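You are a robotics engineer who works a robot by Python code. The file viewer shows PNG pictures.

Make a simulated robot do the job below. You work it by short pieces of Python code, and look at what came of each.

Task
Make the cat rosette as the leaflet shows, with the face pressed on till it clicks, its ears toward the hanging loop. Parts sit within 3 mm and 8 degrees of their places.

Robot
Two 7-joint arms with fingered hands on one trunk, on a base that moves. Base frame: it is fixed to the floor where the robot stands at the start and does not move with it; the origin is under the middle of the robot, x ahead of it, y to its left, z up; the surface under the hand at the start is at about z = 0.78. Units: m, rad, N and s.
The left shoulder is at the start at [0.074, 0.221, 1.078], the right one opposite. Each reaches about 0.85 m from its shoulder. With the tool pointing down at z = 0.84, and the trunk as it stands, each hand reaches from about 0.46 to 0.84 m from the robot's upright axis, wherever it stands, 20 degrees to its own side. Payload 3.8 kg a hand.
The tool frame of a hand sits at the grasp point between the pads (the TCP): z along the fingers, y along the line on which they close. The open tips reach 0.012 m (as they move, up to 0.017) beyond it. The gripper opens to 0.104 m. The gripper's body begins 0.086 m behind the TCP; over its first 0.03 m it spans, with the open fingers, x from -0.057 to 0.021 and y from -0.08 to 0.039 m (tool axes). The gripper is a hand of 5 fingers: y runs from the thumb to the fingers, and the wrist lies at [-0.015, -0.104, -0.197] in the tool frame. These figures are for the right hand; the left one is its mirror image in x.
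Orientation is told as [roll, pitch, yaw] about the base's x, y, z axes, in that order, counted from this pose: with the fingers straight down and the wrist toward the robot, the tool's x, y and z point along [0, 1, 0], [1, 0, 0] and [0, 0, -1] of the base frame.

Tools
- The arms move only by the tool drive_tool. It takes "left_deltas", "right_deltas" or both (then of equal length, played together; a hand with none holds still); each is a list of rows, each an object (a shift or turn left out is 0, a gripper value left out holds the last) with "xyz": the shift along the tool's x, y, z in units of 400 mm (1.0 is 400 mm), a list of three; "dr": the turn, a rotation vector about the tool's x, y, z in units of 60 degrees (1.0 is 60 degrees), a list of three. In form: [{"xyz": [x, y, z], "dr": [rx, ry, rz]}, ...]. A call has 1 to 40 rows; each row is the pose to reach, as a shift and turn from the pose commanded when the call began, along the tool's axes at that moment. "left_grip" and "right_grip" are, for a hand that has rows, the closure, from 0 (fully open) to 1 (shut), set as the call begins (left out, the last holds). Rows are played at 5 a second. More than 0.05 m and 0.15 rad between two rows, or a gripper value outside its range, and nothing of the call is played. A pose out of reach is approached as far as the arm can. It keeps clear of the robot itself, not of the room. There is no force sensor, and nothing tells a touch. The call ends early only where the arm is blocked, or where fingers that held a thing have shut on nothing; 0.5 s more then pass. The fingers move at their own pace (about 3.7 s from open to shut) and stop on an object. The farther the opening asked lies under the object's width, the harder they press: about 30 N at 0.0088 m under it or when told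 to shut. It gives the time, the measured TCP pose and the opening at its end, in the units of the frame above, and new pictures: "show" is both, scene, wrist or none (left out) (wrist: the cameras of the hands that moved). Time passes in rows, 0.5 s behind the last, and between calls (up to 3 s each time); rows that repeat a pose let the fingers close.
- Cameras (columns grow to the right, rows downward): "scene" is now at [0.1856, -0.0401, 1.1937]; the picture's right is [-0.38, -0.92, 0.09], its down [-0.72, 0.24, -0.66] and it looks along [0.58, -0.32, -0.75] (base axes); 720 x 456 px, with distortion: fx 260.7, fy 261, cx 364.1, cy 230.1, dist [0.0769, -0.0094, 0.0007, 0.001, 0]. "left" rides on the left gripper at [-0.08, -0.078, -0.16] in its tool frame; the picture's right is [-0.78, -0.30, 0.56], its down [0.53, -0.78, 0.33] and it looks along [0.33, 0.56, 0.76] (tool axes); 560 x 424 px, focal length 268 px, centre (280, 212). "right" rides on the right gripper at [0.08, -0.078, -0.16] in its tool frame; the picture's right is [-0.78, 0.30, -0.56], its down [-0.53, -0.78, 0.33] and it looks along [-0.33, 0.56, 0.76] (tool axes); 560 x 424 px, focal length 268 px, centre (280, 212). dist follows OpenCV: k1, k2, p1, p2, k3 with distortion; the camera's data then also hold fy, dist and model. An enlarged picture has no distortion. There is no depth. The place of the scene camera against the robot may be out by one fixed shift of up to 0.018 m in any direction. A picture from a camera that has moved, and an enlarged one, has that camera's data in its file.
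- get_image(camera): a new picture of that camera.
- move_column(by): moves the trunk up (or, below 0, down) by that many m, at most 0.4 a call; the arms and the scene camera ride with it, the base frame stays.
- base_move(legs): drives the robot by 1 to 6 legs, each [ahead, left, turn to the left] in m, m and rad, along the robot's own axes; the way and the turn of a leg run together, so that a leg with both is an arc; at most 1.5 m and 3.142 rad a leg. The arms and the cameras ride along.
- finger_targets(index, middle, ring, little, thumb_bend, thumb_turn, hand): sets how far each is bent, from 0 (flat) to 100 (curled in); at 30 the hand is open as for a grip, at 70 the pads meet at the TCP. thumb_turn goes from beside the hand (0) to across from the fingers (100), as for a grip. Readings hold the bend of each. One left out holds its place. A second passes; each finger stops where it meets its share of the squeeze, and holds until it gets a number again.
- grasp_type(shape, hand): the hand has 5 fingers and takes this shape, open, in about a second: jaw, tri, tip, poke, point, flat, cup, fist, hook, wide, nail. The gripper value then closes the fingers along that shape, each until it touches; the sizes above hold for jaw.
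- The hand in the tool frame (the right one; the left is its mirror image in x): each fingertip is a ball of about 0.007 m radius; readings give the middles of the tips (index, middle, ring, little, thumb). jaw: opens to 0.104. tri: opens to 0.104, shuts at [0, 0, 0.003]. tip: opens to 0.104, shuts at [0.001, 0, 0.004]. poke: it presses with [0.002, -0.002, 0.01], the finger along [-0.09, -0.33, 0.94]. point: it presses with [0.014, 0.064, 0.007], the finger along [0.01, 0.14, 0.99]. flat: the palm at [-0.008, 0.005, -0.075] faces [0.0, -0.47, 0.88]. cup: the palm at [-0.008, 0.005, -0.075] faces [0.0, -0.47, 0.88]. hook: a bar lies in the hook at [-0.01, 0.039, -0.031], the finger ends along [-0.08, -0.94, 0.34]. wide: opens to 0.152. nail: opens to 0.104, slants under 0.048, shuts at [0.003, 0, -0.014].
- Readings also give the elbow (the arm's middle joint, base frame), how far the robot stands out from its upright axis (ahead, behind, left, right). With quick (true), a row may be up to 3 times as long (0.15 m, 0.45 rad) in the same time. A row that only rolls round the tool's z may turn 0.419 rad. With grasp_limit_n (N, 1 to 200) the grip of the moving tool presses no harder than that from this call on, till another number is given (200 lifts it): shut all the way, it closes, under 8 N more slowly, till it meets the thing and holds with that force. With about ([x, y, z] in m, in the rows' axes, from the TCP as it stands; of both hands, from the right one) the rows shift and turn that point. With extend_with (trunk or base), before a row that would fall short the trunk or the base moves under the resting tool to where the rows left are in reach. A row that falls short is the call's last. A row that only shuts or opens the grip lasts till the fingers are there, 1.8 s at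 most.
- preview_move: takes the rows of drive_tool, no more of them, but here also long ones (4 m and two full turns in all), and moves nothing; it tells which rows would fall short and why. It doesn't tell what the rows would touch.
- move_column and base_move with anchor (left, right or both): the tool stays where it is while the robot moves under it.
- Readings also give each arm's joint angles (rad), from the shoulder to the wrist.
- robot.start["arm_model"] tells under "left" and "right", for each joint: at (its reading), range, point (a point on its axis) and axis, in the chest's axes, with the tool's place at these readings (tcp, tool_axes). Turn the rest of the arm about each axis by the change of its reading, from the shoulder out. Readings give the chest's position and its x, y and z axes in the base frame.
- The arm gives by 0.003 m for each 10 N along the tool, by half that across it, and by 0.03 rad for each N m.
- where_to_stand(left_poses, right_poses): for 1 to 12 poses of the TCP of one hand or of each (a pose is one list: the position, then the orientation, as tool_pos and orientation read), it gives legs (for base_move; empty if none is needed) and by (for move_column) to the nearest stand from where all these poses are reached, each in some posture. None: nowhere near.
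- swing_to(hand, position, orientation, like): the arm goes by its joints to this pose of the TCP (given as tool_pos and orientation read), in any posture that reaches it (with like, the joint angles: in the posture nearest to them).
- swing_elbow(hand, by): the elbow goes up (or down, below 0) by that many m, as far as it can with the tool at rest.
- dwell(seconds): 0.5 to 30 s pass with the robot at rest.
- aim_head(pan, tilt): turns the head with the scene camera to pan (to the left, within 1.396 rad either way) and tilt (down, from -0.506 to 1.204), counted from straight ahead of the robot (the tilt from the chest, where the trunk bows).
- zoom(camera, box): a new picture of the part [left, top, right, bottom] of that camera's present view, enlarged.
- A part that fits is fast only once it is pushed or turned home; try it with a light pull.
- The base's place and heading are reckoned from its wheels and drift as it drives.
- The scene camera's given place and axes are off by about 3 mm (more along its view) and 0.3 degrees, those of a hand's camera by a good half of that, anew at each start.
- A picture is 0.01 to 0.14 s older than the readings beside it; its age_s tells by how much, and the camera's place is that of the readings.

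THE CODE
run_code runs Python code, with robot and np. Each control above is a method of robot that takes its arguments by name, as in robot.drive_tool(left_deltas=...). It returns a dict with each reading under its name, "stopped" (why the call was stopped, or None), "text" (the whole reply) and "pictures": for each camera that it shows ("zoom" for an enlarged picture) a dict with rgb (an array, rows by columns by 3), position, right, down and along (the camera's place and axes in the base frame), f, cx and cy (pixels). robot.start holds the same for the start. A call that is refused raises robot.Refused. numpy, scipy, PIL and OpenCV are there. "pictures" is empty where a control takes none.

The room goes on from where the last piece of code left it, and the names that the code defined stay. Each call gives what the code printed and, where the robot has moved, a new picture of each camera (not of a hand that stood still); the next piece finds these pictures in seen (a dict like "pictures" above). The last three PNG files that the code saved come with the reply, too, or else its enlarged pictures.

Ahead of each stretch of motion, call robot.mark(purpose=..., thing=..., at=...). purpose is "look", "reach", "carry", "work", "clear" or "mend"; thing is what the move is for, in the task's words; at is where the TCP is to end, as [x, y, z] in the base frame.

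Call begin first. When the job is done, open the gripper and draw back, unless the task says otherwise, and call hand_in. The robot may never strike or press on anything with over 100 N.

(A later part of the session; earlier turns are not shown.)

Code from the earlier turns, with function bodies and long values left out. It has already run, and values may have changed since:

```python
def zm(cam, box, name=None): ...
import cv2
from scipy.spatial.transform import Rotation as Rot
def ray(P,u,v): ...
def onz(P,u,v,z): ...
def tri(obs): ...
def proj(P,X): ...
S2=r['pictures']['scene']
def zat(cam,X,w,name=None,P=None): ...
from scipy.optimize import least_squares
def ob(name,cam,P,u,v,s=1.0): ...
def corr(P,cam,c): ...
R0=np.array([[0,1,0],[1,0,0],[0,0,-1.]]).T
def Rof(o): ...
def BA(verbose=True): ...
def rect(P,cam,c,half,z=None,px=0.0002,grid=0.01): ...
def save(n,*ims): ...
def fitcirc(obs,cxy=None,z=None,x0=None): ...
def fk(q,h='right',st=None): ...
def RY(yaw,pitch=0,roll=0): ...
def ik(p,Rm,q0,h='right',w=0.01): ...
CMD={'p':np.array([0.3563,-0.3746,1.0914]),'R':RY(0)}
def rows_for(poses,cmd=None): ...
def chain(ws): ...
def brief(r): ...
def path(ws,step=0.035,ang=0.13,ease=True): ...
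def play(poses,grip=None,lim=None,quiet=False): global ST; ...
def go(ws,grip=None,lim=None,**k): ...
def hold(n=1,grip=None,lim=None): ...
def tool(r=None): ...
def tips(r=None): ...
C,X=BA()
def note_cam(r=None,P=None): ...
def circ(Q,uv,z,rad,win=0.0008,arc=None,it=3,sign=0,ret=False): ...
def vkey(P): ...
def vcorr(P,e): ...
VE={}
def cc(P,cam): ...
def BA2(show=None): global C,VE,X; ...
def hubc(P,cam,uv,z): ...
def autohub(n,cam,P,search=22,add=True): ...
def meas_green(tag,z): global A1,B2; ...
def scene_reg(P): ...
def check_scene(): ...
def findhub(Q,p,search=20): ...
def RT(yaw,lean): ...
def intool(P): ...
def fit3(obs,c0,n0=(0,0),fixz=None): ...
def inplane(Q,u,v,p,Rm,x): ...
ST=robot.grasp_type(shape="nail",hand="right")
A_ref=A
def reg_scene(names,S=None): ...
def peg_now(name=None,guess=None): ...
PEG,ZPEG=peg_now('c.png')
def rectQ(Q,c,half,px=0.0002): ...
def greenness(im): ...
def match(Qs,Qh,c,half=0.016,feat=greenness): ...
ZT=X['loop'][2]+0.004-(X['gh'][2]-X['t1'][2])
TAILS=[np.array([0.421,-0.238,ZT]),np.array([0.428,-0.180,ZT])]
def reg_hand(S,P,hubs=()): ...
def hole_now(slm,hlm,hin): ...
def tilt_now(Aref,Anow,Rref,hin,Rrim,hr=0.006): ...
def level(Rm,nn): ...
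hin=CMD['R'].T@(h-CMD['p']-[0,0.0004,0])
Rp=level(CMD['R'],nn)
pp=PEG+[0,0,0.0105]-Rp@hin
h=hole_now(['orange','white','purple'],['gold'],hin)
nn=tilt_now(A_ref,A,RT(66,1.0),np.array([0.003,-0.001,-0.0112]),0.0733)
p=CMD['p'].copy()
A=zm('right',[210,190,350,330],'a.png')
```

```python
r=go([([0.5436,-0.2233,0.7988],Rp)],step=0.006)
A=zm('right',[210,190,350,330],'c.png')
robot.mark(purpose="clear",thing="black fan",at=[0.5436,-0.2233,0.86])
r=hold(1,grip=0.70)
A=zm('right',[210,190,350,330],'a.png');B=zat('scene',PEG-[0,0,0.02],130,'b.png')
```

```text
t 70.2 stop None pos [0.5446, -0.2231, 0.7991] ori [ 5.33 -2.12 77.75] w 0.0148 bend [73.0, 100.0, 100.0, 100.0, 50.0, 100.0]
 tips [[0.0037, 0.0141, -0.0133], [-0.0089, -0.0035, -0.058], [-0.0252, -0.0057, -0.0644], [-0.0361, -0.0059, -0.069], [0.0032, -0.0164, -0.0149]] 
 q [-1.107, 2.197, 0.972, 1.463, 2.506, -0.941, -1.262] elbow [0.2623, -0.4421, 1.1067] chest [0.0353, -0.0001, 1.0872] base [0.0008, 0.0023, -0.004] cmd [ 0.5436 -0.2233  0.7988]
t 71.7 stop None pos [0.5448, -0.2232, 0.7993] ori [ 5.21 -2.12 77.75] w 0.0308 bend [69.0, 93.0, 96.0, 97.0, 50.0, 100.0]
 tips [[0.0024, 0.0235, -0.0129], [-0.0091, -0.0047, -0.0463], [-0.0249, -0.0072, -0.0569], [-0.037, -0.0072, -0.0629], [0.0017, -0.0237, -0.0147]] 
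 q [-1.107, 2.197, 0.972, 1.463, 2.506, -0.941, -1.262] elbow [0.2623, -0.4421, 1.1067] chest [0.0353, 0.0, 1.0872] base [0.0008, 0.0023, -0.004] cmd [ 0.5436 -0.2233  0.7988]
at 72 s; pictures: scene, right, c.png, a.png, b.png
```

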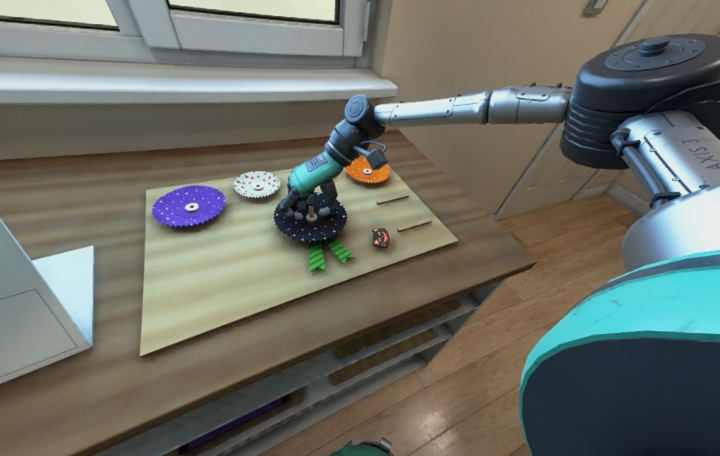

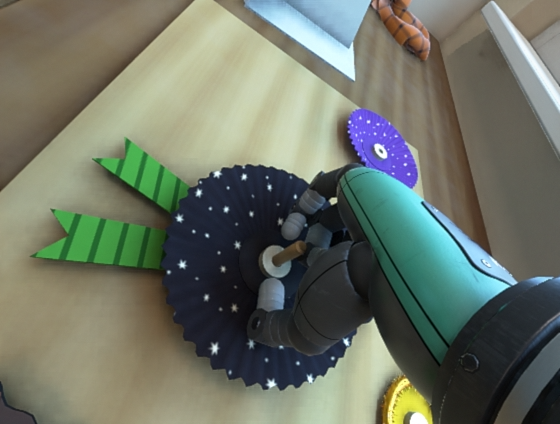

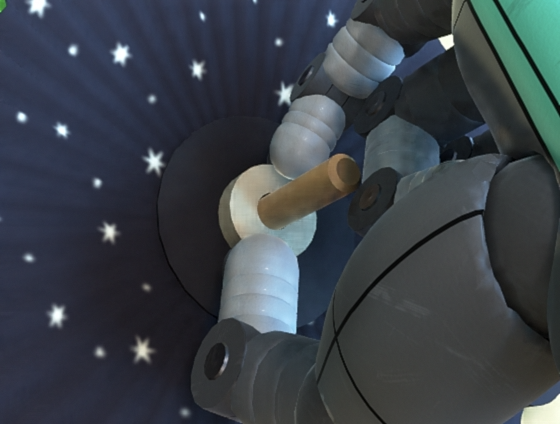

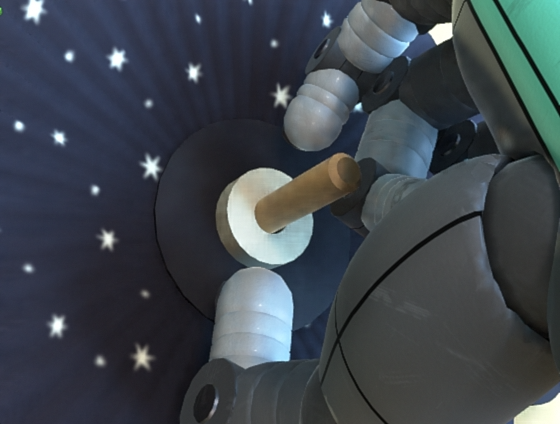

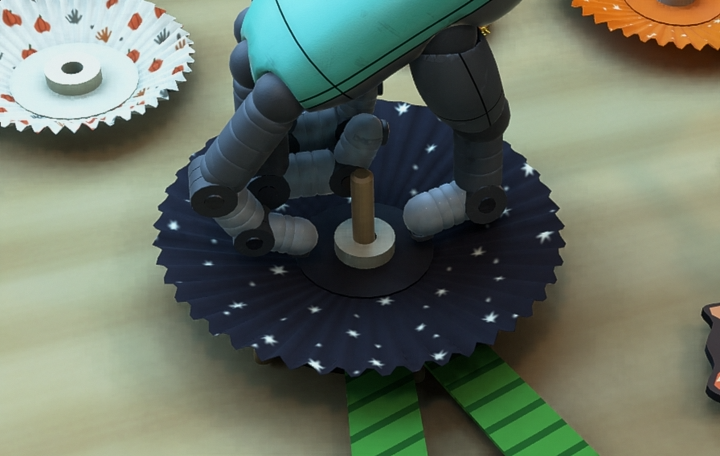

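```python
r=go([([0.5445,-0.2233,0.84],Rp),([0.545,-0.235,0.895],RY(72))],step=0.03)
ho=X['orange'].copy()
Ro=RT(45,1.0);po=ho-RY(45)@[0.0026,-0.0008,0]
q0=np.array(ST['right_joint angles'])
for like in ([1.44,0.89,-1.09,0.75,1.84,-1.21,-1.09],[1.7,1.0,-1.5,0.8,2.1,-1.1,-1.1]):
    q1,e=ik(np.array([po[0],po[1],0.87]),Ro,np.array(like));print(q1.round(2),e)
    for t in np.linspace(0,1,7):
        a,b,pts=fk(q0+(q1-q0)*t);print('  ',a.round(3),b[:,2].round(2),pts[5].round(2))
for y in (30,45,55): print(y,ik(np.array([po[0],po[1],0.785]),RY(y),np.array([1.44,0.89,-1.09,0.75,1.84,-1.21,-1.09])))
Q=cc(S2,'scene');print('table corners',onz(Q,535,263,0.78),onz(Q,398,129,0.78),'wall foot',onz(Q,497,219,0.0),onz(Q,650,190,0.0))
```

```text
t 73.0 stop None pos [0.5469, -0.2353, 0.894] ori [ 0.11 -0.06 71.79] w 0.0309 bend [69.0, 93.0, 95.0, 96.0, 50.0, 100.0]
 tips [[0.0024, 0.0235, -0.0129], [-0.0091, -0.0047, -0.0463], [-0.0243, -0.0072, -0.0543], [-0.0359, -0.0079, -0.0624], [0.0017, -0.0237, -0.0147]] 
 q [-0.829, 2.1, 0.932, 1.621, 2.36, -0.963, -0.997] elbow [0.2271, -0.4598, 1.1456] chest [0.0353, -0.0001, 1.0872] base [0.0008, 0.0023, -0.004] cmd [ 0.545 -0.235  0.895]
[ 1.54  0.92 -1.07  0.79  1.81 -1.3  -1.02] 1.1015060313022031e-05
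   [ 0.548 -0.235  0.895] [-0.  0. -1.] [ 0.53 -0.34  1.09]
   [ 0.56  -0.415  0.939] [ 0.09 -0.1  -0.99] [ 0.49 -0.49  1.14]
   [ 0.526 -0.541  0.936] [ 0.11 -0.08 -0.99] [ 0.43 -0.6   1.13]
   [ 0.505 -0.588  0.886] [ 0.1   0.02 -0.99] [ 0.4  -0.66  1.07]
   [ 0.53  -0.563  0.833] [ 0.07  0.13 -0.99] [ 0.43 -0.65  1.01]
   [ 0.588 -0.499  0.821] [ 0.02  0.15 -0.99] [ 0.51 -0.6   1.  ]
   [ 0.651 -0.439  0.87 ] [ 0.01  0.01 -1.  ] [ 0.59 -0.53  1.07]
[ 1.7   0.95 -1.42  0.79  2.05 -1.22 -1.06] 2.1857917415732427e-05
   [ 0.548 -0.235  0.895] [-0.  0. -1.] [ 0.53 -0.34  1.09]
   [ 0.556 -0.416  0.932] [ 0.07 -0.08 -0.99] [ 0.49 -0.49  1.13]
   [ 0.521 -0.537  0.921] [ 0.09 -0.03 -1.  ] [ 0.43 -0.6   1.11]
   [ 0.504 -0.573  0.866] [ 0.08  0.09 -0.99] [ 0.4  -0.65  1.05]
   [ 0.532 -0.54   0.815] [ 0.05  0.2  -0.98] [ 0.44 -0.64  0.99]
   [ 0.59  -0.48   0.811] [ 0.01  0.19 -0.98] [ 0.51 -0.59  0.99]
   [ 0.651 -0.439  0.87 ] [ 0.01  0.01 -1.  ] [ 0.59 -0.53  1.07]
30 (array([ 1.353 ,  0.9893, -1.1126,  0.9584,  1.7504, -0.987 , -0.7425]), np.float64(7.981997872996554e-05))
45 (array([ 1.4097,  0.8537, -1.0645,  0.6847,  1.8326, -1.1902, -1.141 ]), np.float64(2.2610387043326803e-05))
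55 (array([ 1.5258,  0.6676, -1.0652,  0.302 ,  1.8347, -1.3603, -1.4638]), np.float64(0.0018575931641492695))
table corners [ 0.2368 -0.592   0.78  ] [ 0.8376 -0.7006  0.78  ] wall foot [ 0.7091 -1.7342  0.    ] [ 0.3214 -3.3124  0.    ]
at 73 s; pictures: scene, right
```

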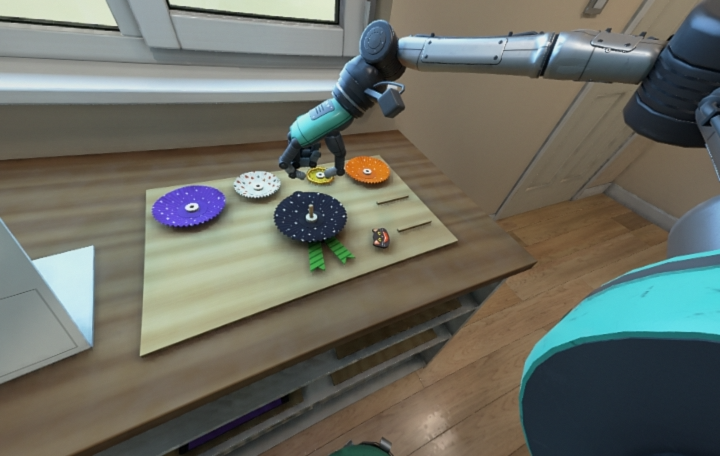

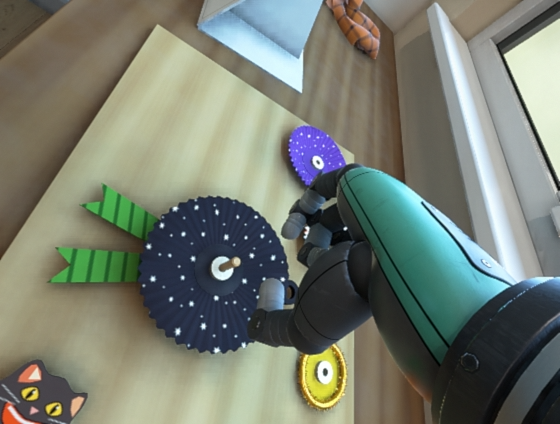

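```python
def stack_check(slm,hlm,zh):
    S=reg_scene(slm);P=robot.get_image(camera='right')['pictures']['right'];reg_hand(S,P,hlm)
    pg,Z=peg_now()
    Qb=cc(zat('scene',pg,120,'b.png',S),'scene');Qa=cc(zat('right',pg-[0,0,0.01],94,'a.png',P),'right')
    a=circ(Qa,proj(Qa,pg)[0],pg[2],0.0028,sign=-1,win=0.0006);b=circ(Qb,proj(Qb,pg)[0],pg[2],0.0028,sign=-1,win=0.0006)
    print('peg tri',tri([(Qa,*a[0]),(Qb,*b[0])]),a[1:],b[1:])
    g=np.array([pg[0],pg[1],zh]);o=[]
    for Q in (Qa,Qb):
        a=circ(Q,proj(Q,g)[0],zh,0.011,sign=-1,win=0.0012);o.append((Q,*a[0]));print(a[1:])
    print('hub top',tri(o));return pg
PEG=stack_check(['orange','white','purple'],['gold','purple'],0.809)
Ro=RT(35,1.0);po=ho-RY(35)@[0.0026,-0.0008,0]
robot.mark(purpose="reach",thing="orange fan",at=[float(po[0]),float(po[1]),0.786])
def eul(Rm): return Rot.from_matrix(Rm@R0.T).as_euler('xyz').tolist()
q1,e=ik(np.array([po[0],po[1],0.885]),Ro,np.array([1.3,0.95,-0.8,0.9,1.6,-1.21,-0.8]));print(q1)
try:
    ST=robot.swing_to(hand='right',position=[float(po[0]),float(po[1]),0.885],orientation=eul(Ro),like=q1.tolist())
    CMD['p'],CMD['R']=np.array([po[0],po[1],0.885]),Ro;brief(ST)
except robot.Refused as ex: print('refused',ex)
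```

```text
scene reg 3 [ 0.0001 -0.0002 -0.0004 -0.0002  0.0001  0.0002] [ 0.2 -0.1 -0.   0.2 -0.1 -0.1]
tail match 0.98 [ 0.3205 11.9729]
tail match 0.99 [0.337  9.4994]
gold [-0.0061  6.8699] (np.float64(4.25), 0.03, 72)
purple [-0.1893  3.1944] (np.float64(4.18), 0.033, 72)
hand reg 4 [-0.0005  0.0004 -0.0013 -0.0004  0.0016  0.0006] [-0.1 -0.8 -0.5 -0.1  0.6 -0.3 -0.   1.3]
peg [ 0.5432 -0.2237  0.8403] (array([253.0268, 165.2332]), np.float64(2.88), 0.095, 72)
peg tri (array([ 0.5432, -0.2236,  0.8405]), [0.00015118586834163, 0.00015118586834160204]) (np.float64(3.12), 0.093, 67) (np.float64(2.93), 0.065, 71)
(np.float64(11.07), 0.005, 63)
(np.float64(11.06), 0.054, 64)
hub top (array([ 0.5428, -0.224 ,  0.8092]), [5.604784278994759e-06, 5.604784279055982e-06])
[ 1.3966  0.9562 -0.8114  0.9658  1.5789 -1.2815 -0.7537]
t 77.4 stop None pos [0.6509, -0.4399, 0.8855] ori [-0.11 -0.86 35.18] w 0.0309 bend [69.0, 93.0, 95.0, 96.0, 50.0, 100.0]
 tips [[0.0024, 0.0235, -0.0129], [-0.0091, -0.0047, -0.0463], [-0.0243, -0.0072, -0.0543], [-0.0359, -0.0079, -0.0624], [0.0017, -0.0237, -0.0147]] 
 q [1.372, 0.935, -0.75, 0.96, 1.536, -1.304, -0.759] elbow [0.2565, -0.4414, 1.0212] chest [0.0335, 0.0001, 1.0875] base [0.0008, 0.0023, -0.004] cmd [ 0.6509 -0.4396  0.885 ]
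at 77 s; pictures: scene, right, b.png, a.png
```

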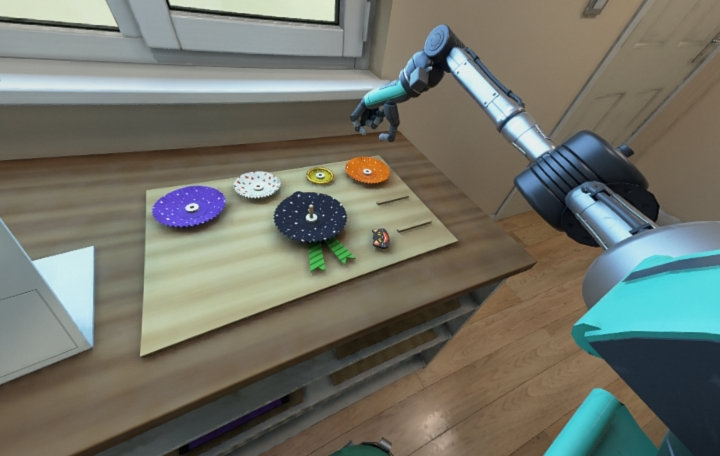

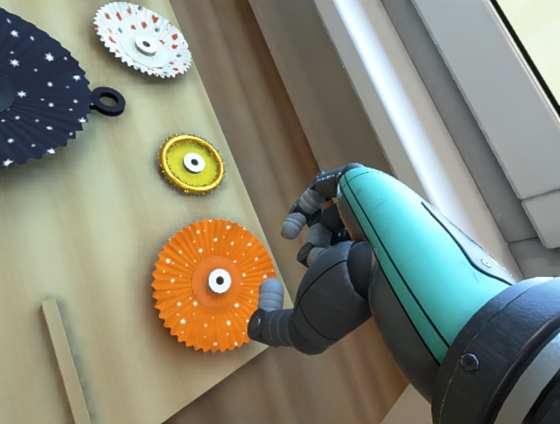

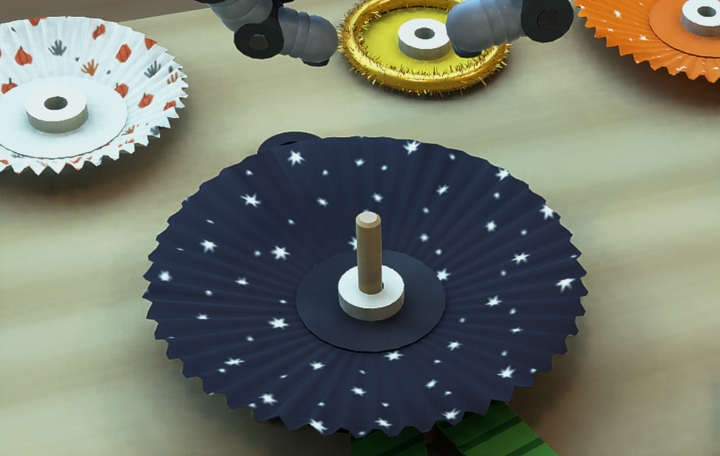

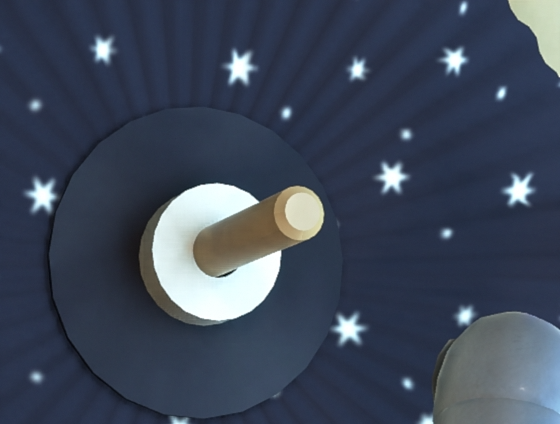

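```python
r=go([([po[0],po[1],0.805],Ro)],grip=0.735,step=0.025)
r=play([([po[0],po[1],z],Ro) for z in (0.799,0.796)])
def hub_in_tool(hw,name='a.png'):
    A=zm('right',[210,190,350,330],name);a=findhub(cc(A,'right'),hw);p,Rm=tool()
    zt=(Rm.T@(hw-(p+CMD['p'])/2))[2];h=onz(intool(A),*a[0],zt);print('hub in tool',h,a);return h,A
print('black as gripped',onz(intool(A_ref),275,212,-0.0114),'open',onz(intool(A_ref),279,213,-0.0118))
h,A=hub_in_tool(ho);B=zat('scene',ho+[0,0.0,0.01],120,'b.png')
```

```text
t 78.7 stop None pos [0.6491, -0.4413, 0.8039] ori [ 0.   -1.03 35.01] w 0.0276 bend [71.0, 93.0, 95.0, 96.0, 50.0, 100.0]
 tips [[0.0023, 0.0214, -0.0136], [-0.0091, -0.0047, -0.0463], [-0.0243, -0.0072, -0.0543], [-0.0376, -0.0079, -0.0622], [0.0029, -0.0221, -0.0153]] 
 q [1.218, 0.909, -0.726, 0.922, 1.559, -1.173, -0.848] elbow [0.2495, -0.4367, 0.9901] chest [0.0336, 0.0002, 1.0875] base [0.0008, 0.0023, -0.004] cmd [ 0.6509 -0.4396  0.805 ]
t 79.5 stop None pos [0.6501, -0.4411, 0.7955] ori [ 0.   -1.03 35.01] w 0.0277 bend [71.0, 93.0, 95.0, 96.0, 50.0, 100.0]
 tips [[0.0023, 0.0214, -0.0136], [-0.0091, -0.0047, -0.0463], [-0.0243, -0.0072, -0.0543], [-0.0376, -0.0079, -0.0622], [0.0029, -0.0221, -0.0153]] 
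 q [1.21, 0.897, -0.726, 0.904, 1.557, -1.161, -0.864] elbow [0.2504, -0.4378, 0.9862] chest [0.0335, 0.0002, 1.0875] base [0.0008, 0.0023, -0.004] cmd [ 0.6509 -0.4396  0.796 ]
black as gripped [ 0.0022 -0.0016 -0.0114] open [ 0.0014 -0.0015 -0.0118]
hub in tool [ 0.0024 -0.     -0.0012] (array([252.2074, 214.3504]), np.float64(4.28), 0.03, 72)
at 79 s; pictures: scene, right, a.png, b.png
```

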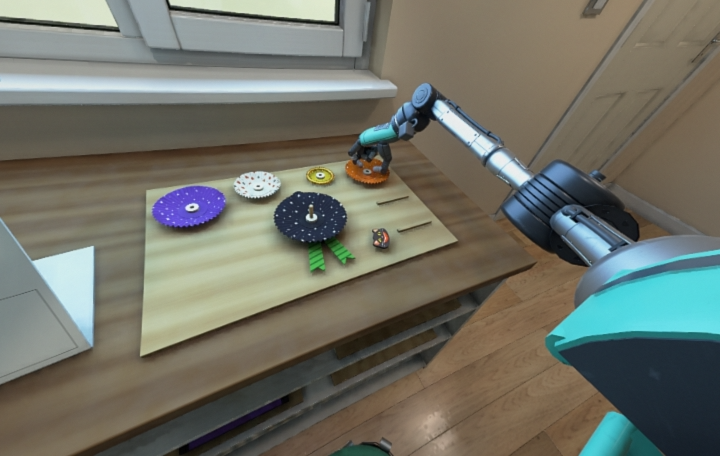

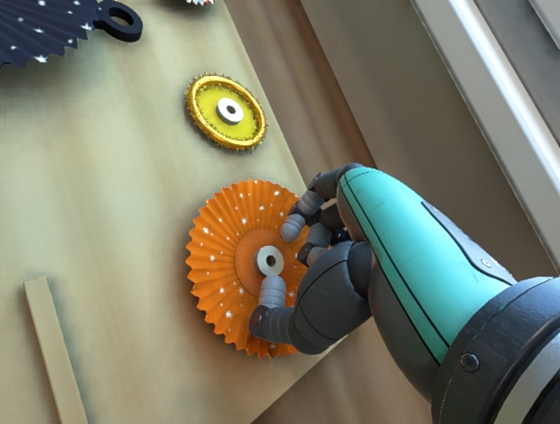

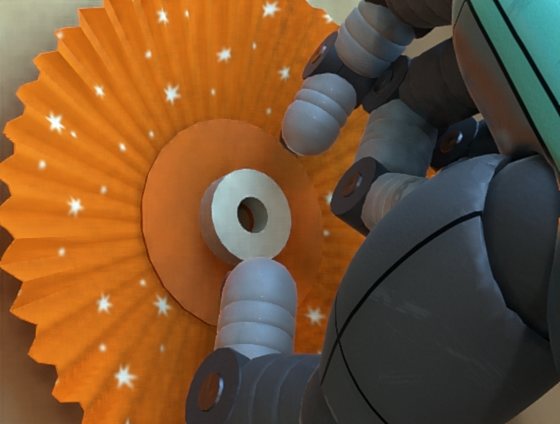

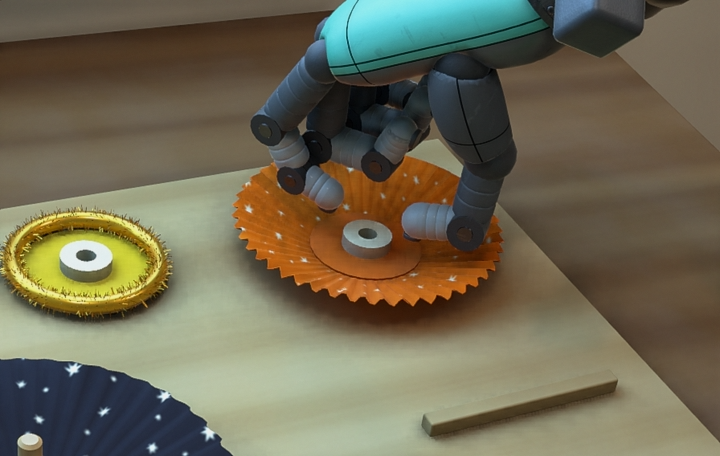

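```python
p=CMD['p']+RY(35)@[0.0001,0.0005,0]
r=play([([p[0],p[1],z],Ro) for z in (0.791,0.7875,0.7854)])
A_open=zm('right',[210,190,350,330],'c.png')
r=hold(1,grip=1.0,lim=5)
print(tips())
A=zm('right',[210,190,350,330],'a.png');B=zat('scene',ho+[0,0.0,0.01],120,'b.png')
```

```text
t 80.4 stop None pos [0.6512, -0.4397, 0.7866] ori [-0.11 -0.92 35.01] w 0.0277 bend [71.0, 93.0, 95.0, 96.0, 50.0, 100.0]
 tips [[0.0023, 0.0214, -0.0136], [-0.0091, -0.0047, -0.0463], [-0.0243, -0.0072, -0.0543], [-0.0376, -0.0079, -0.0622], [0.0029, -0.0221, -0.0153]] 
 q [1.201, 0.887, -0.724, 0.888, 1.555, -1.147, -0.876] elbow [0.2525, -0.4345, 0.9847] chest [0.0332, 0.0005, 1.0875] base [0.0008, 0.0023, -0.004] cmd [ 0.6513 -0.4393  0.7854]
t 81.7 stop None pos [0.6501, -0.4399, 0.786] ori [-0.11 -0.92 35.01] w 0.0165 bend [73.0, 96.0, 98.0, 99.0, 50.0, 100.0]
 tips [[0.0028, 0.0147, -0.0141], [-0.0082, -0.004, -0.0518], [-0.025, -0.0074, -0.0602], [-0.036, -0.0081, -0.0645], [0.003, -0.0169, -0.0147]] 
 q [1.199, 0.887, -0.724, 0.888, 1.557, -1.147, -0.878] elbow [0.2525, -0.4345, 0.9847] chest [0.0331, 0.0004, 1.0875] base [0.0008, 0.0023, -0.004] cmd [ 0.6513 -0.4393  0.7854]
[[ 0.6603 -0.4293  0.8003]
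 [ 0.6508 -0.4493  0.8377]
 [ 0.6575 -0.4651  0.8461]
 [ 0.6632 -0.4745  0.8504]
 [ 0.6343 -0.4472  0.8004]]
at 82 s; pictures: scene, right, c.png, a.png, b.png
```

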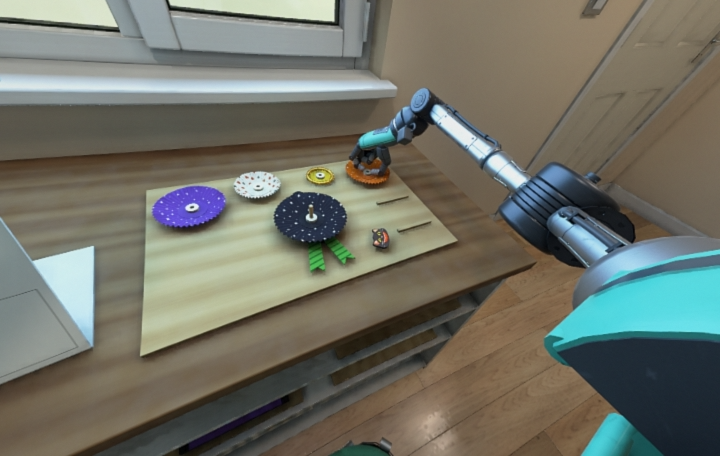

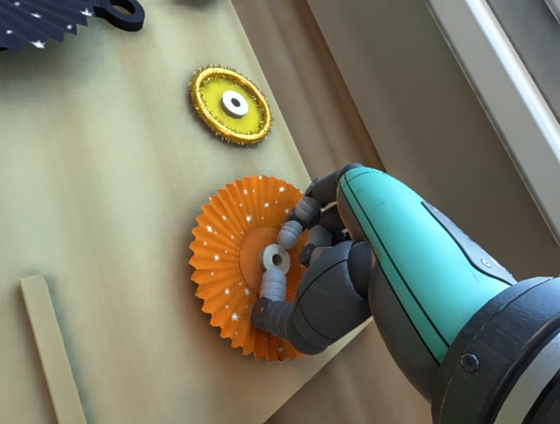

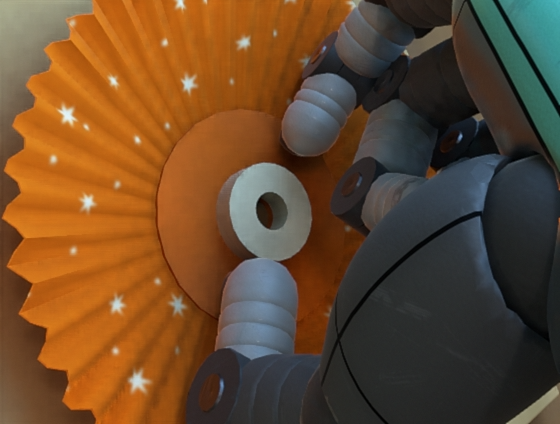

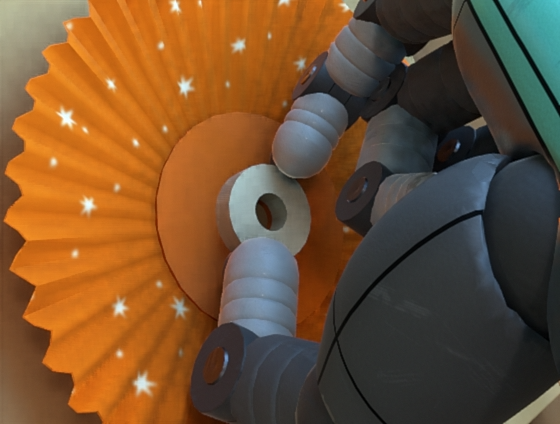

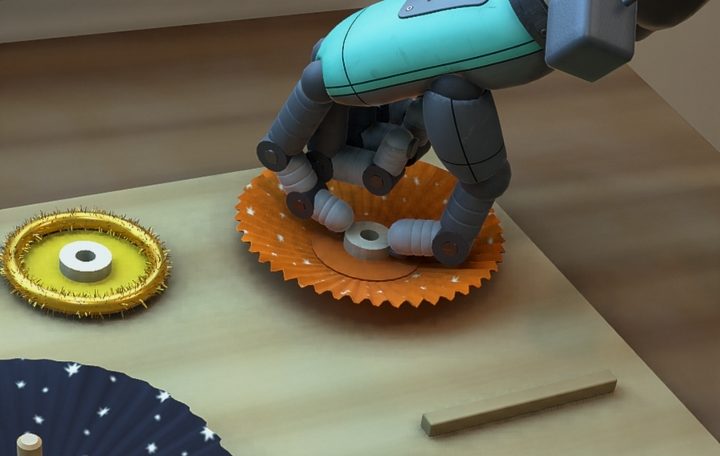

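```python
A_ref=A
robot.mark(purpose="carry",thing="orange fan",at=[float(PEG[0]),float(PEG[1]),0.807])
p=CMD['p'].copy()
r=play([(p+[0,0,d],Ro) for d in(0.006,0.014,0.022,0.032)])
A=zm('right',[210,190,350,330],'a.png');B=zat('scene',ho+[0,0.0,0.03],120,'b.png')
hin=onz(intool(A_ref),271.5,212,-0.0105);print(hin)
nn=tilt_now(A_ref,A,Ro,hin,0.0606)
```

```text
t 82.9 stop None pos [0.6511, -0.439, 0.8171] ori [-0.17 -0.8  35.18] w 0.0158 bend [73.0, 100.0, 100.0, 100.0, 50.0, 100.0]
 tips [[0.0033, 0.0152, -0.0134], [-0.0081, -0.002, -0.0581], [-0.0259, -0.0055, -0.0639], [-0.0372, -0.0056, -0.0688], [0.003, -0.0169, -0.0147]] 
 q [1.232, 0.913, -0.716, 0.937, 1.541, -1.196, -0.827] elbow [0.2489, -0.4401, 0.9973] chest [0.0335, 0.0003, 1.0875] base [0.0008, 0.0023, -0.004] cmd [ 0.6513 -0.4393  0.8174]
[ 0.0026 -0.0016 -0.0105]
pts 59 rot deg [ 1.5995 -0.1748 -0.9412] shift [0.0004 0.0005 0.0006] med res 0.6717523483417647 world tilt deg [1.2509 1.3417]
at 83 s; pictures: scene, right, a.png, b.png
```

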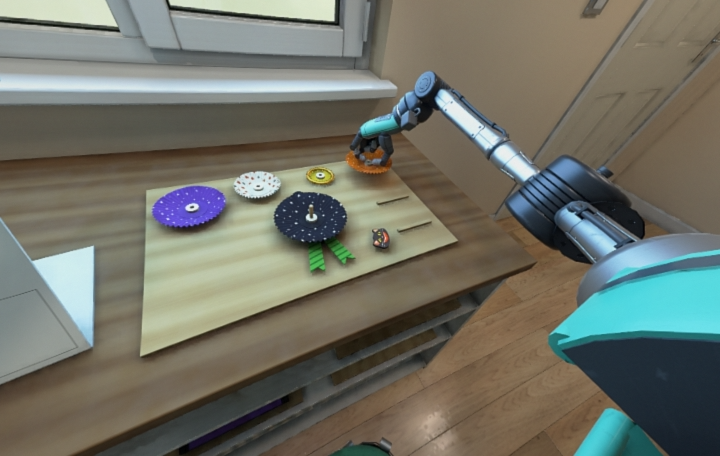

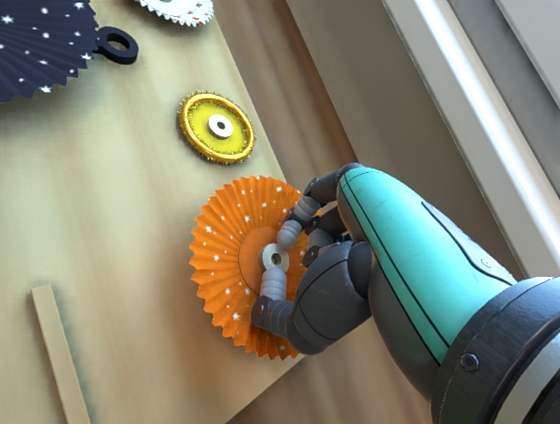

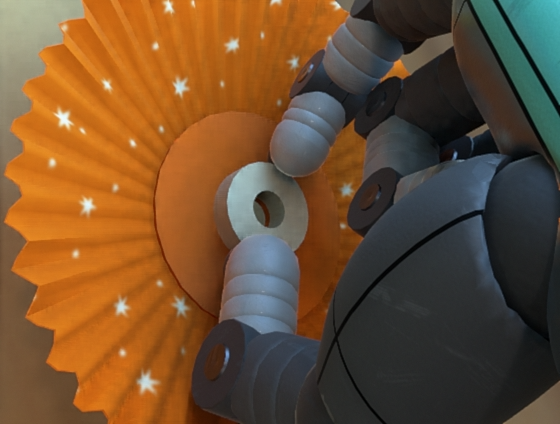

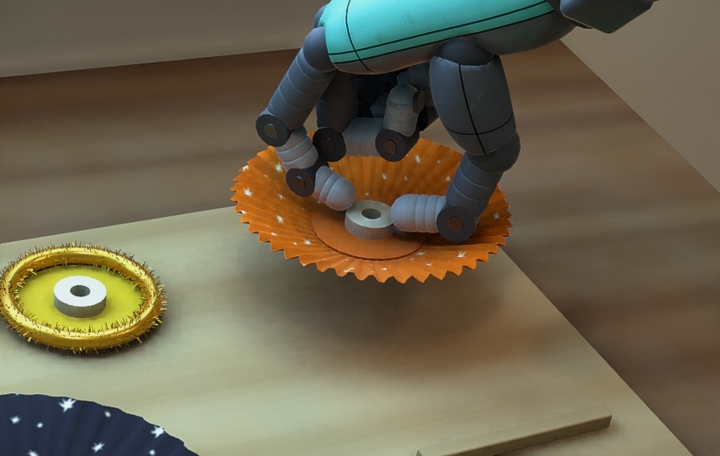

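```python
reg_scene(['white','gold','purple']);PEG,ZPEG=peg_now('c.png')
hin=np.array([0.0028,-0.0010,-0.0100])
Rp=RT(76,1.8)
pp=PEG+[0,0,0.0115]-Rp@hin
ps=path([(CMD['p']+[-0.02,0.04,0.028],RT(43,1)),(pp+[0.008,-0.02,0.014],RT(73,1.8)),(pp+[0,0,0.007],Rp)],step=0.024)
r=play(ps+[(pp+[0,0,0.004],Rp),(pp+[0,0,0.002],Rp),(pp+[0,0,0.0008],Rp),(pp,Rp)])
h=hole_now(['white','purple'],['gold'],hin)
A=zm('right',[210,190,350,330],'a.png');B=zat('scene',PEG,120,'b.png')
nn=tilt_now(A_ref,A,Ro,np.array([0.0026,-0.0016,-0.0105]),0.0606)
```

```text
scene reg 3 [ 0.0002  0.     -0.0003 -0.      0.      0.    ] [-0.5  0.2  0.3 -0.   0.2 -0.2]
peg [ 0.5431 -0.2238  0.8403] (array([253.3364, 167.0338]), np.float64(2.96), 0.088, 72)
t 86.1 stop None pos [0.5467, -0.2225, 0.8407] ori [ 0.4  -1.78 75.92] w 0.0158 bend [73.0, 100.0, 100.0, 100.0, 50.0, 100.0]
 tips [[0.0033, 0.0152, -0.0134], [-0.0081, -0.002, -0.0581], [-0.0259, -0.0055, -0.0639], [-0.0372, -0.0056, -0.0688], [0.003, -0.0169, -0.0147]] 
 q [1.117, 0.956, -0.773, 1.59, 1.719, -1.346, -0.888] elbow [0.2289, -0.4483, 0.977] chest [0.0344, -0.0005, 1.0873] base [0.0008, 0.0023, -0.004] cmd [ 0.5462 -0.2232  0.8419]
scene reg 2 [ 0.0003 -0.0001 -0.0003  0.0001 -0.      0.    ] [-0.   0.1 -0.  -0.1]
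tail match 0.98 [15.8161 19.3604]
tail match 0.99 [11.9002 17.5102]
gold [2.4161 6.4327] (np.float64(4.24), 0.03, 72)
hand reg 3 [ 0.0003  0.0003 -0.0009 -0.002   0.0012  0.0015] [ 0.3 -0.9 -0.6  0.3  0.2  0.3]
hole [ 0.5428 -0.2229  0.8515] miss [0.0001 0.0001] (np.float64(4.3), 0.029, 72) (np.float64(4.24), 0.031, 72) in tool [ 0.0038 -0.001  -0.0108] minus cmd [-0.0034  0.0003  0.0096] 
 OFFSET from peg [-0.0004  0.0009  0.0112]
pts 56 rot deg [ 1.6804  0.0463 -0.8622] shift [0.0004 0.0005 0.0008] med res 1.9435400777306693 world tilt deg [0.6267 0.7753]
at 86 s; pictures: scene, right, c.png, a.png, b.png
```

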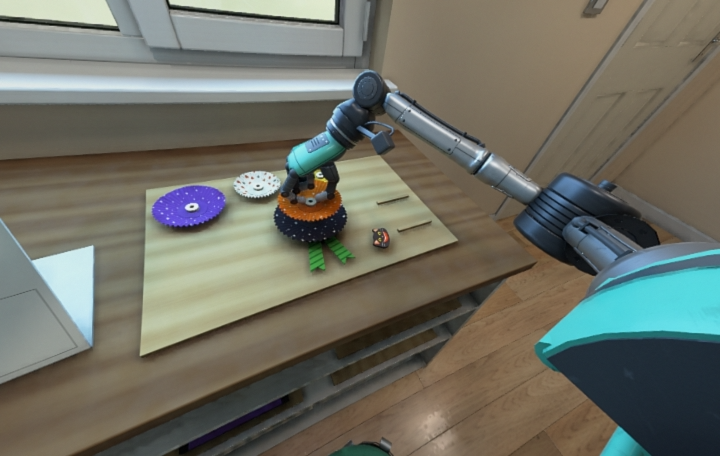

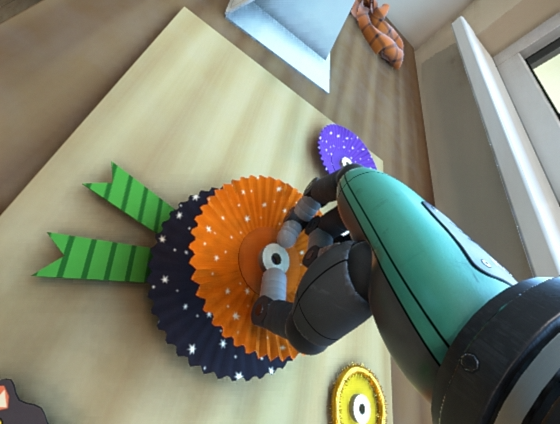

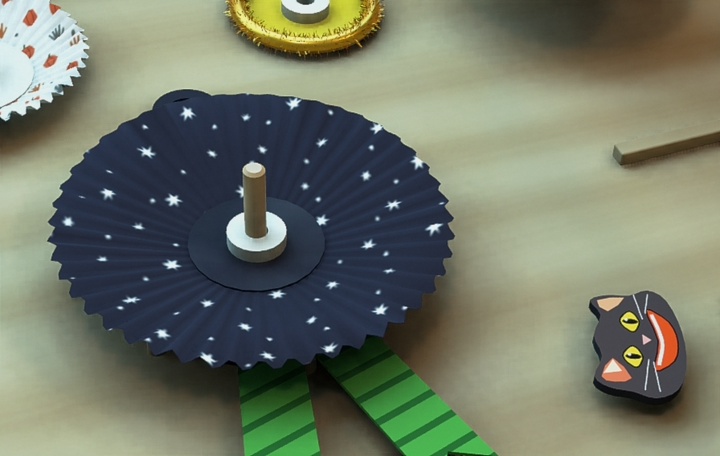

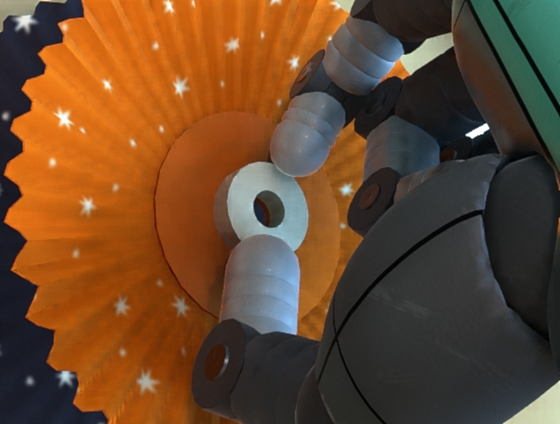

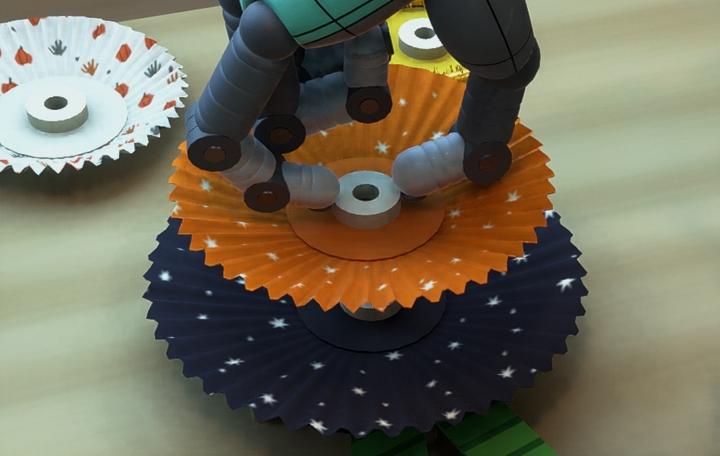

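```python
rimB=[(168,198),(169,216),(178,233),(189,250),(205,265),(222,278),(244,289),(268,299),(296,306),(324,309),(353,310),(382,310),(411,306),(438,301),(463,293),(485,283),(505,271),(522,258),(537,243),(547,227),(554,209),(556,191),(555,175),(551,159)]
rimA=[(5,175),(4,220),(10,267),(23,311),(42,352),(70,391),(103,420),(10,133),(22,97),(37,62),(59,32)]
print(fit3([(cc(B,'scene'),rimB,0.0606,0.006,1),(cc(A,'right'),rimA,0.0606,0.006,1)],h))
p=CMD['p']+[0.0002,-0.0007,0]
r=play([(p+[0,0,-d],Rp) for d in (0.001,0.0025,0.0045,0.0065,0.0085)])
A=zm('right',[210,190,350,330],'a.png');B=zat('scene',PEG,130,'b.png')
```

```text
(array([ 0.5417, -0.223 ,  0.8496]), array([2.6424, 0.6562]), 0.5224025114393375)
t 87.4 stop None pos [0.5468, -0.2253, 0.8321] ori [ 0.4  -1.78 75.8 ] w 0.0158 bend [73.0, 100.0, 100.0, 100.0, 50.0, 100.0]
 tips [[0.0033, 0.0152, -0.0134], [-0.0081, -0.002, -0.0581], [-0.0259, -0.0055, -0.0639], [-0.0372, -0.0056, -0.0688], [0.003, -0.0169, -0.0147]] 
 q [1.103, 0.953, -0.775, 1.581, 1.716, -1.333, -0.902] elbow [0.2265, -0.45, 0.9767] chest [0.0344, -0.0004, 1.0873] base [0.0008, 0.0023, -0.004] cmd [ 0.5464 -0.2239  0.8334]
at 87 s; pictures: scene, right, a.png, b.png
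```

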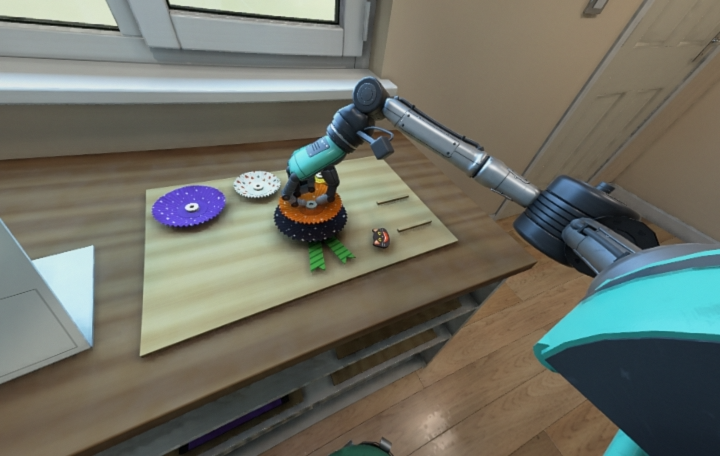

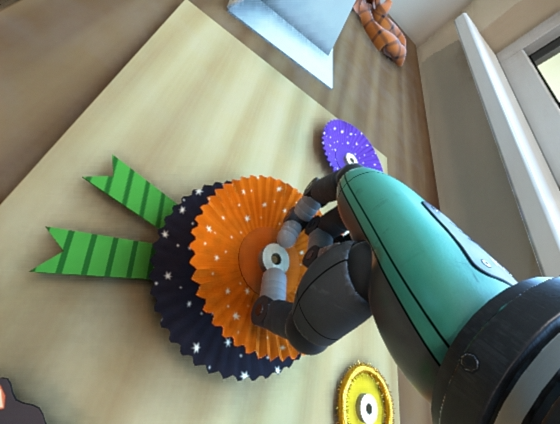

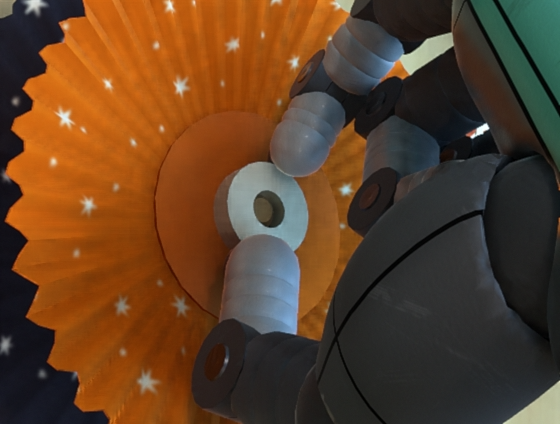

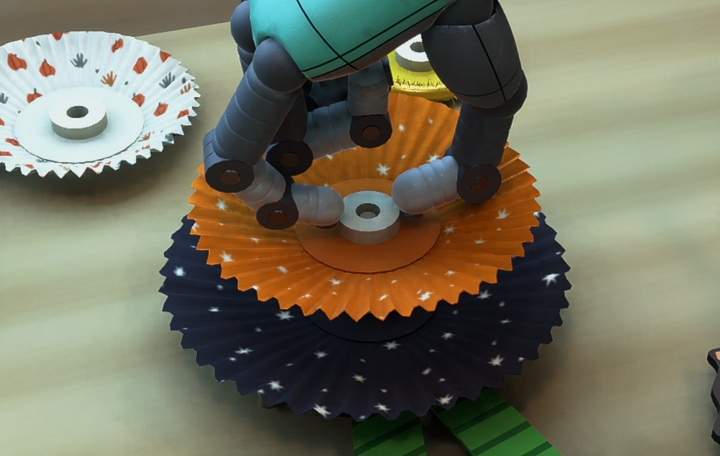

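```python
r=go([([0.5461,-0.2234,0.8085],Rp)],step=0.006)
robot.mark(purpose="clear",thing="orange fan",at=[0.5461,-0.2234,0.86])
r=hold(1,grip=0.73)
A=zm('right',[210,190,350,330],'a.png');B=zat('scene',PEG-[0,0,0.02],130,'b.png')
hw=X['white'].copy();Rw=RT(48,1.0);pw=hw-RY(48)@[0.0024,-0.0012,0]
print(robot.preview_move(right_deltas=rows_for([([0.547,-0.223,0.86],Rp),([pw[0],pw[1],0.84],Rw),([pw[0],pw[1],0.785],Rw)]))['text'])
```

```text
t 88.9 stop None pos [0.5461, -0.2253, 0.8078] ori [ 0.4  -1.78 75.92] w 0.0158 bend [73.0, 100.0, 100.0, 100.0, 50.0, 100.0]
 tips [[0.0033, 0.0152, -0.0134], [-0.0081, -0.002, -0.0581], [-0.0259, -0.0055, -0.0639], [-0.0372, -0.0056, -0.0688], [0.003, -0.0169, -0.0147]] 
 q [1.059, 0.948, -0.782, 1.569, 1.702, -1.295, -0.934] elbow [0.228, -0.4446, 0.9703] chest [0.0344, -0.0005, 1.0873] base [0.0008, 0.0023, -0.004] cmd [ 0.5461 -0.2234  0.8085]
t 90.2 stop None pos [0.5462, -0.2252, 0.8081] ori [ 0.4  -1.78 75.92] w 0.0276 bend [70.0, 93.0, 97.0, 98.0, 50.0, 100.0]
 tips [[0.0017, 0.0219, -0.0132], [-0.0073, -0.0042, -0.0481], [-0.0253, -0.0061, -0.0578], [-0.0371, -0.0073, -0.0638], [0.002, -0.0218, -0.0155]] 
 q [1.059, 0.948, -0.782, 1.569, 1.702, -1.295, -0.934] elbow [0.228, -0.4446, 0.9703] chest [0.0344, -0.0005, 1.0873] base [0.0008, 0.0023, -0.004] cmd [ 0.5461 -0.2234  0.8085]
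every row is in reach
right fingertips at the last pose, as now bent (base frame): [[0.713, -0.15, 0.798], [0.703, -0.176, 0.833], [0.714, -0.189, 0.843], [0.722, -0.198, 0.849], [0.684, -0.183, 0.8]]
at 90 s; pictures: scene, right, a.png, b.png
```

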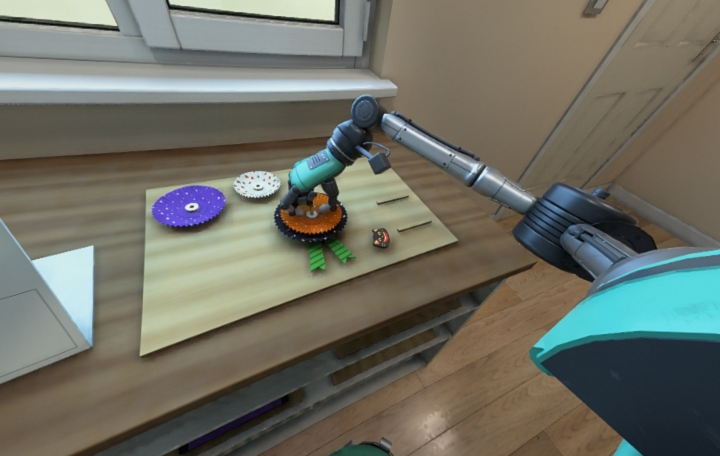

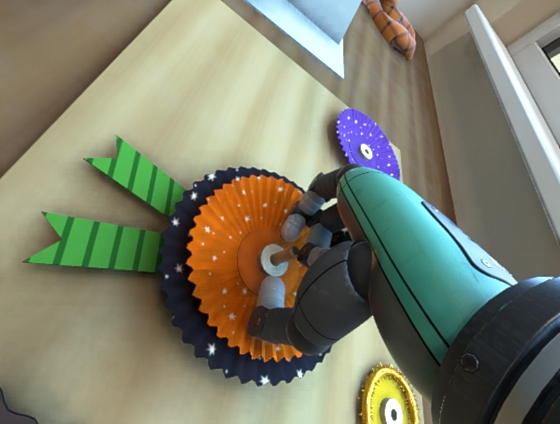

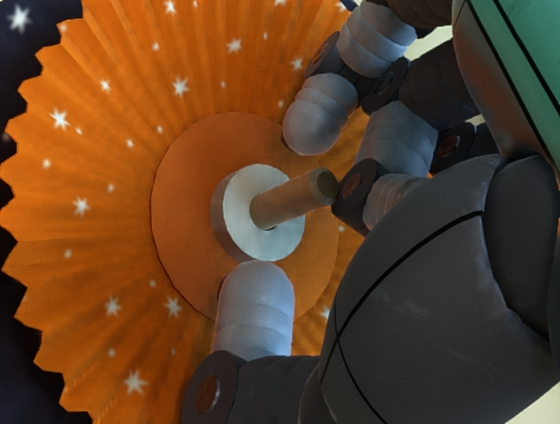

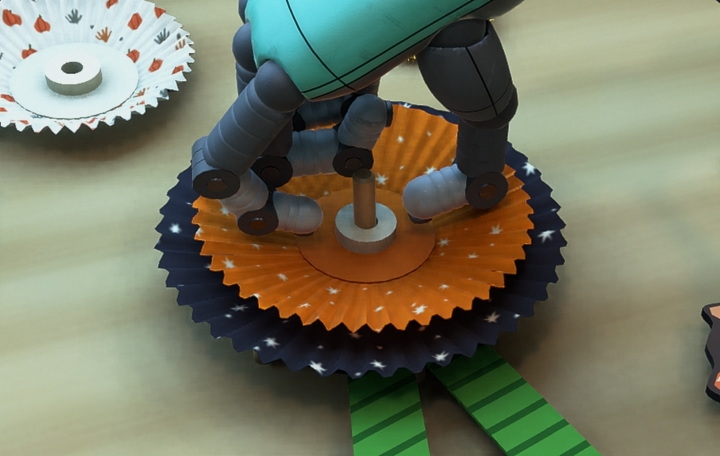

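```python
r=play([([0.5463,-0.2236,0.82],Rp),([0.5465,-0.2236,0.838],Rp)],quiet=True)
Rw=RT(48,-2.0);pw=hw-Rw@[0.0024,-0.0012,-0.0095]
robot.mark(purpose="reach",thing="white fan",at=pw.tolist())
ps=path([([0.56,-0.218,0.858],RT(74,1.5)),([pw[0]-0.012,pw[1]-0.004,0.84],RT(50,-2)),([pw[0],pw[1],0.808],Rw)],step=0.03)
r=play(ps+[([pw[0],pw[1],z],Rw) for z in (0.803,0.800)],grip=0.775)
h,A=hub_in_tool(hw);B=zat('scene',hw+[0,0.0,0.01],120,'b.png')
reg_scene(['gold','purple']);PEG,ZPEG=peg_now('c.png')
```

```text
t 93.1 stop None pos [0.7011, -0.1675, 0.7997] ori [ 0.23  2.06 48.01] w 0.0237 bend [72.0, 93.0, 95.0, 96.0, 50.0, 100.0]
 tips [[0.002, 0.019, -0.0146], [-0.0081, -0.0042, -0.0471], [-0.0248, -0.0064, -0.0546], [-0.0353, -0.0081, -0.0623], [0.0023, -0.019, -0.0154]] 
 q [1.365, 0.461, -0.925, 0.941, 1.319, -1.15, -0.567] elbow [0.3293, -0.3296, 0.9812] chest [0.0334, -0.0008, 1.0889] base [0.0008, 0.0023, -0.004] cmd [ 0.7001 -0.1678  0.8   ]
hub in tool [ 0.0022 -0.0019  0.0029] (array([241.2138, 225.2275]), np.float64(4.25), 0.03, 72)
scene reg 2 [ 0.0002 -0.0001 -0.0003 -0.0001  0.      0.0001] [ 0.1  0.  -0.1 -0. ]
peg [ 0.5426 -0.2243  0.8403] (array([255.4163, 171.5253]), np.float64(2.81), 0.039, 72)
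at 93 s; pictures: scene, right, a.png, b.png, c.png
```

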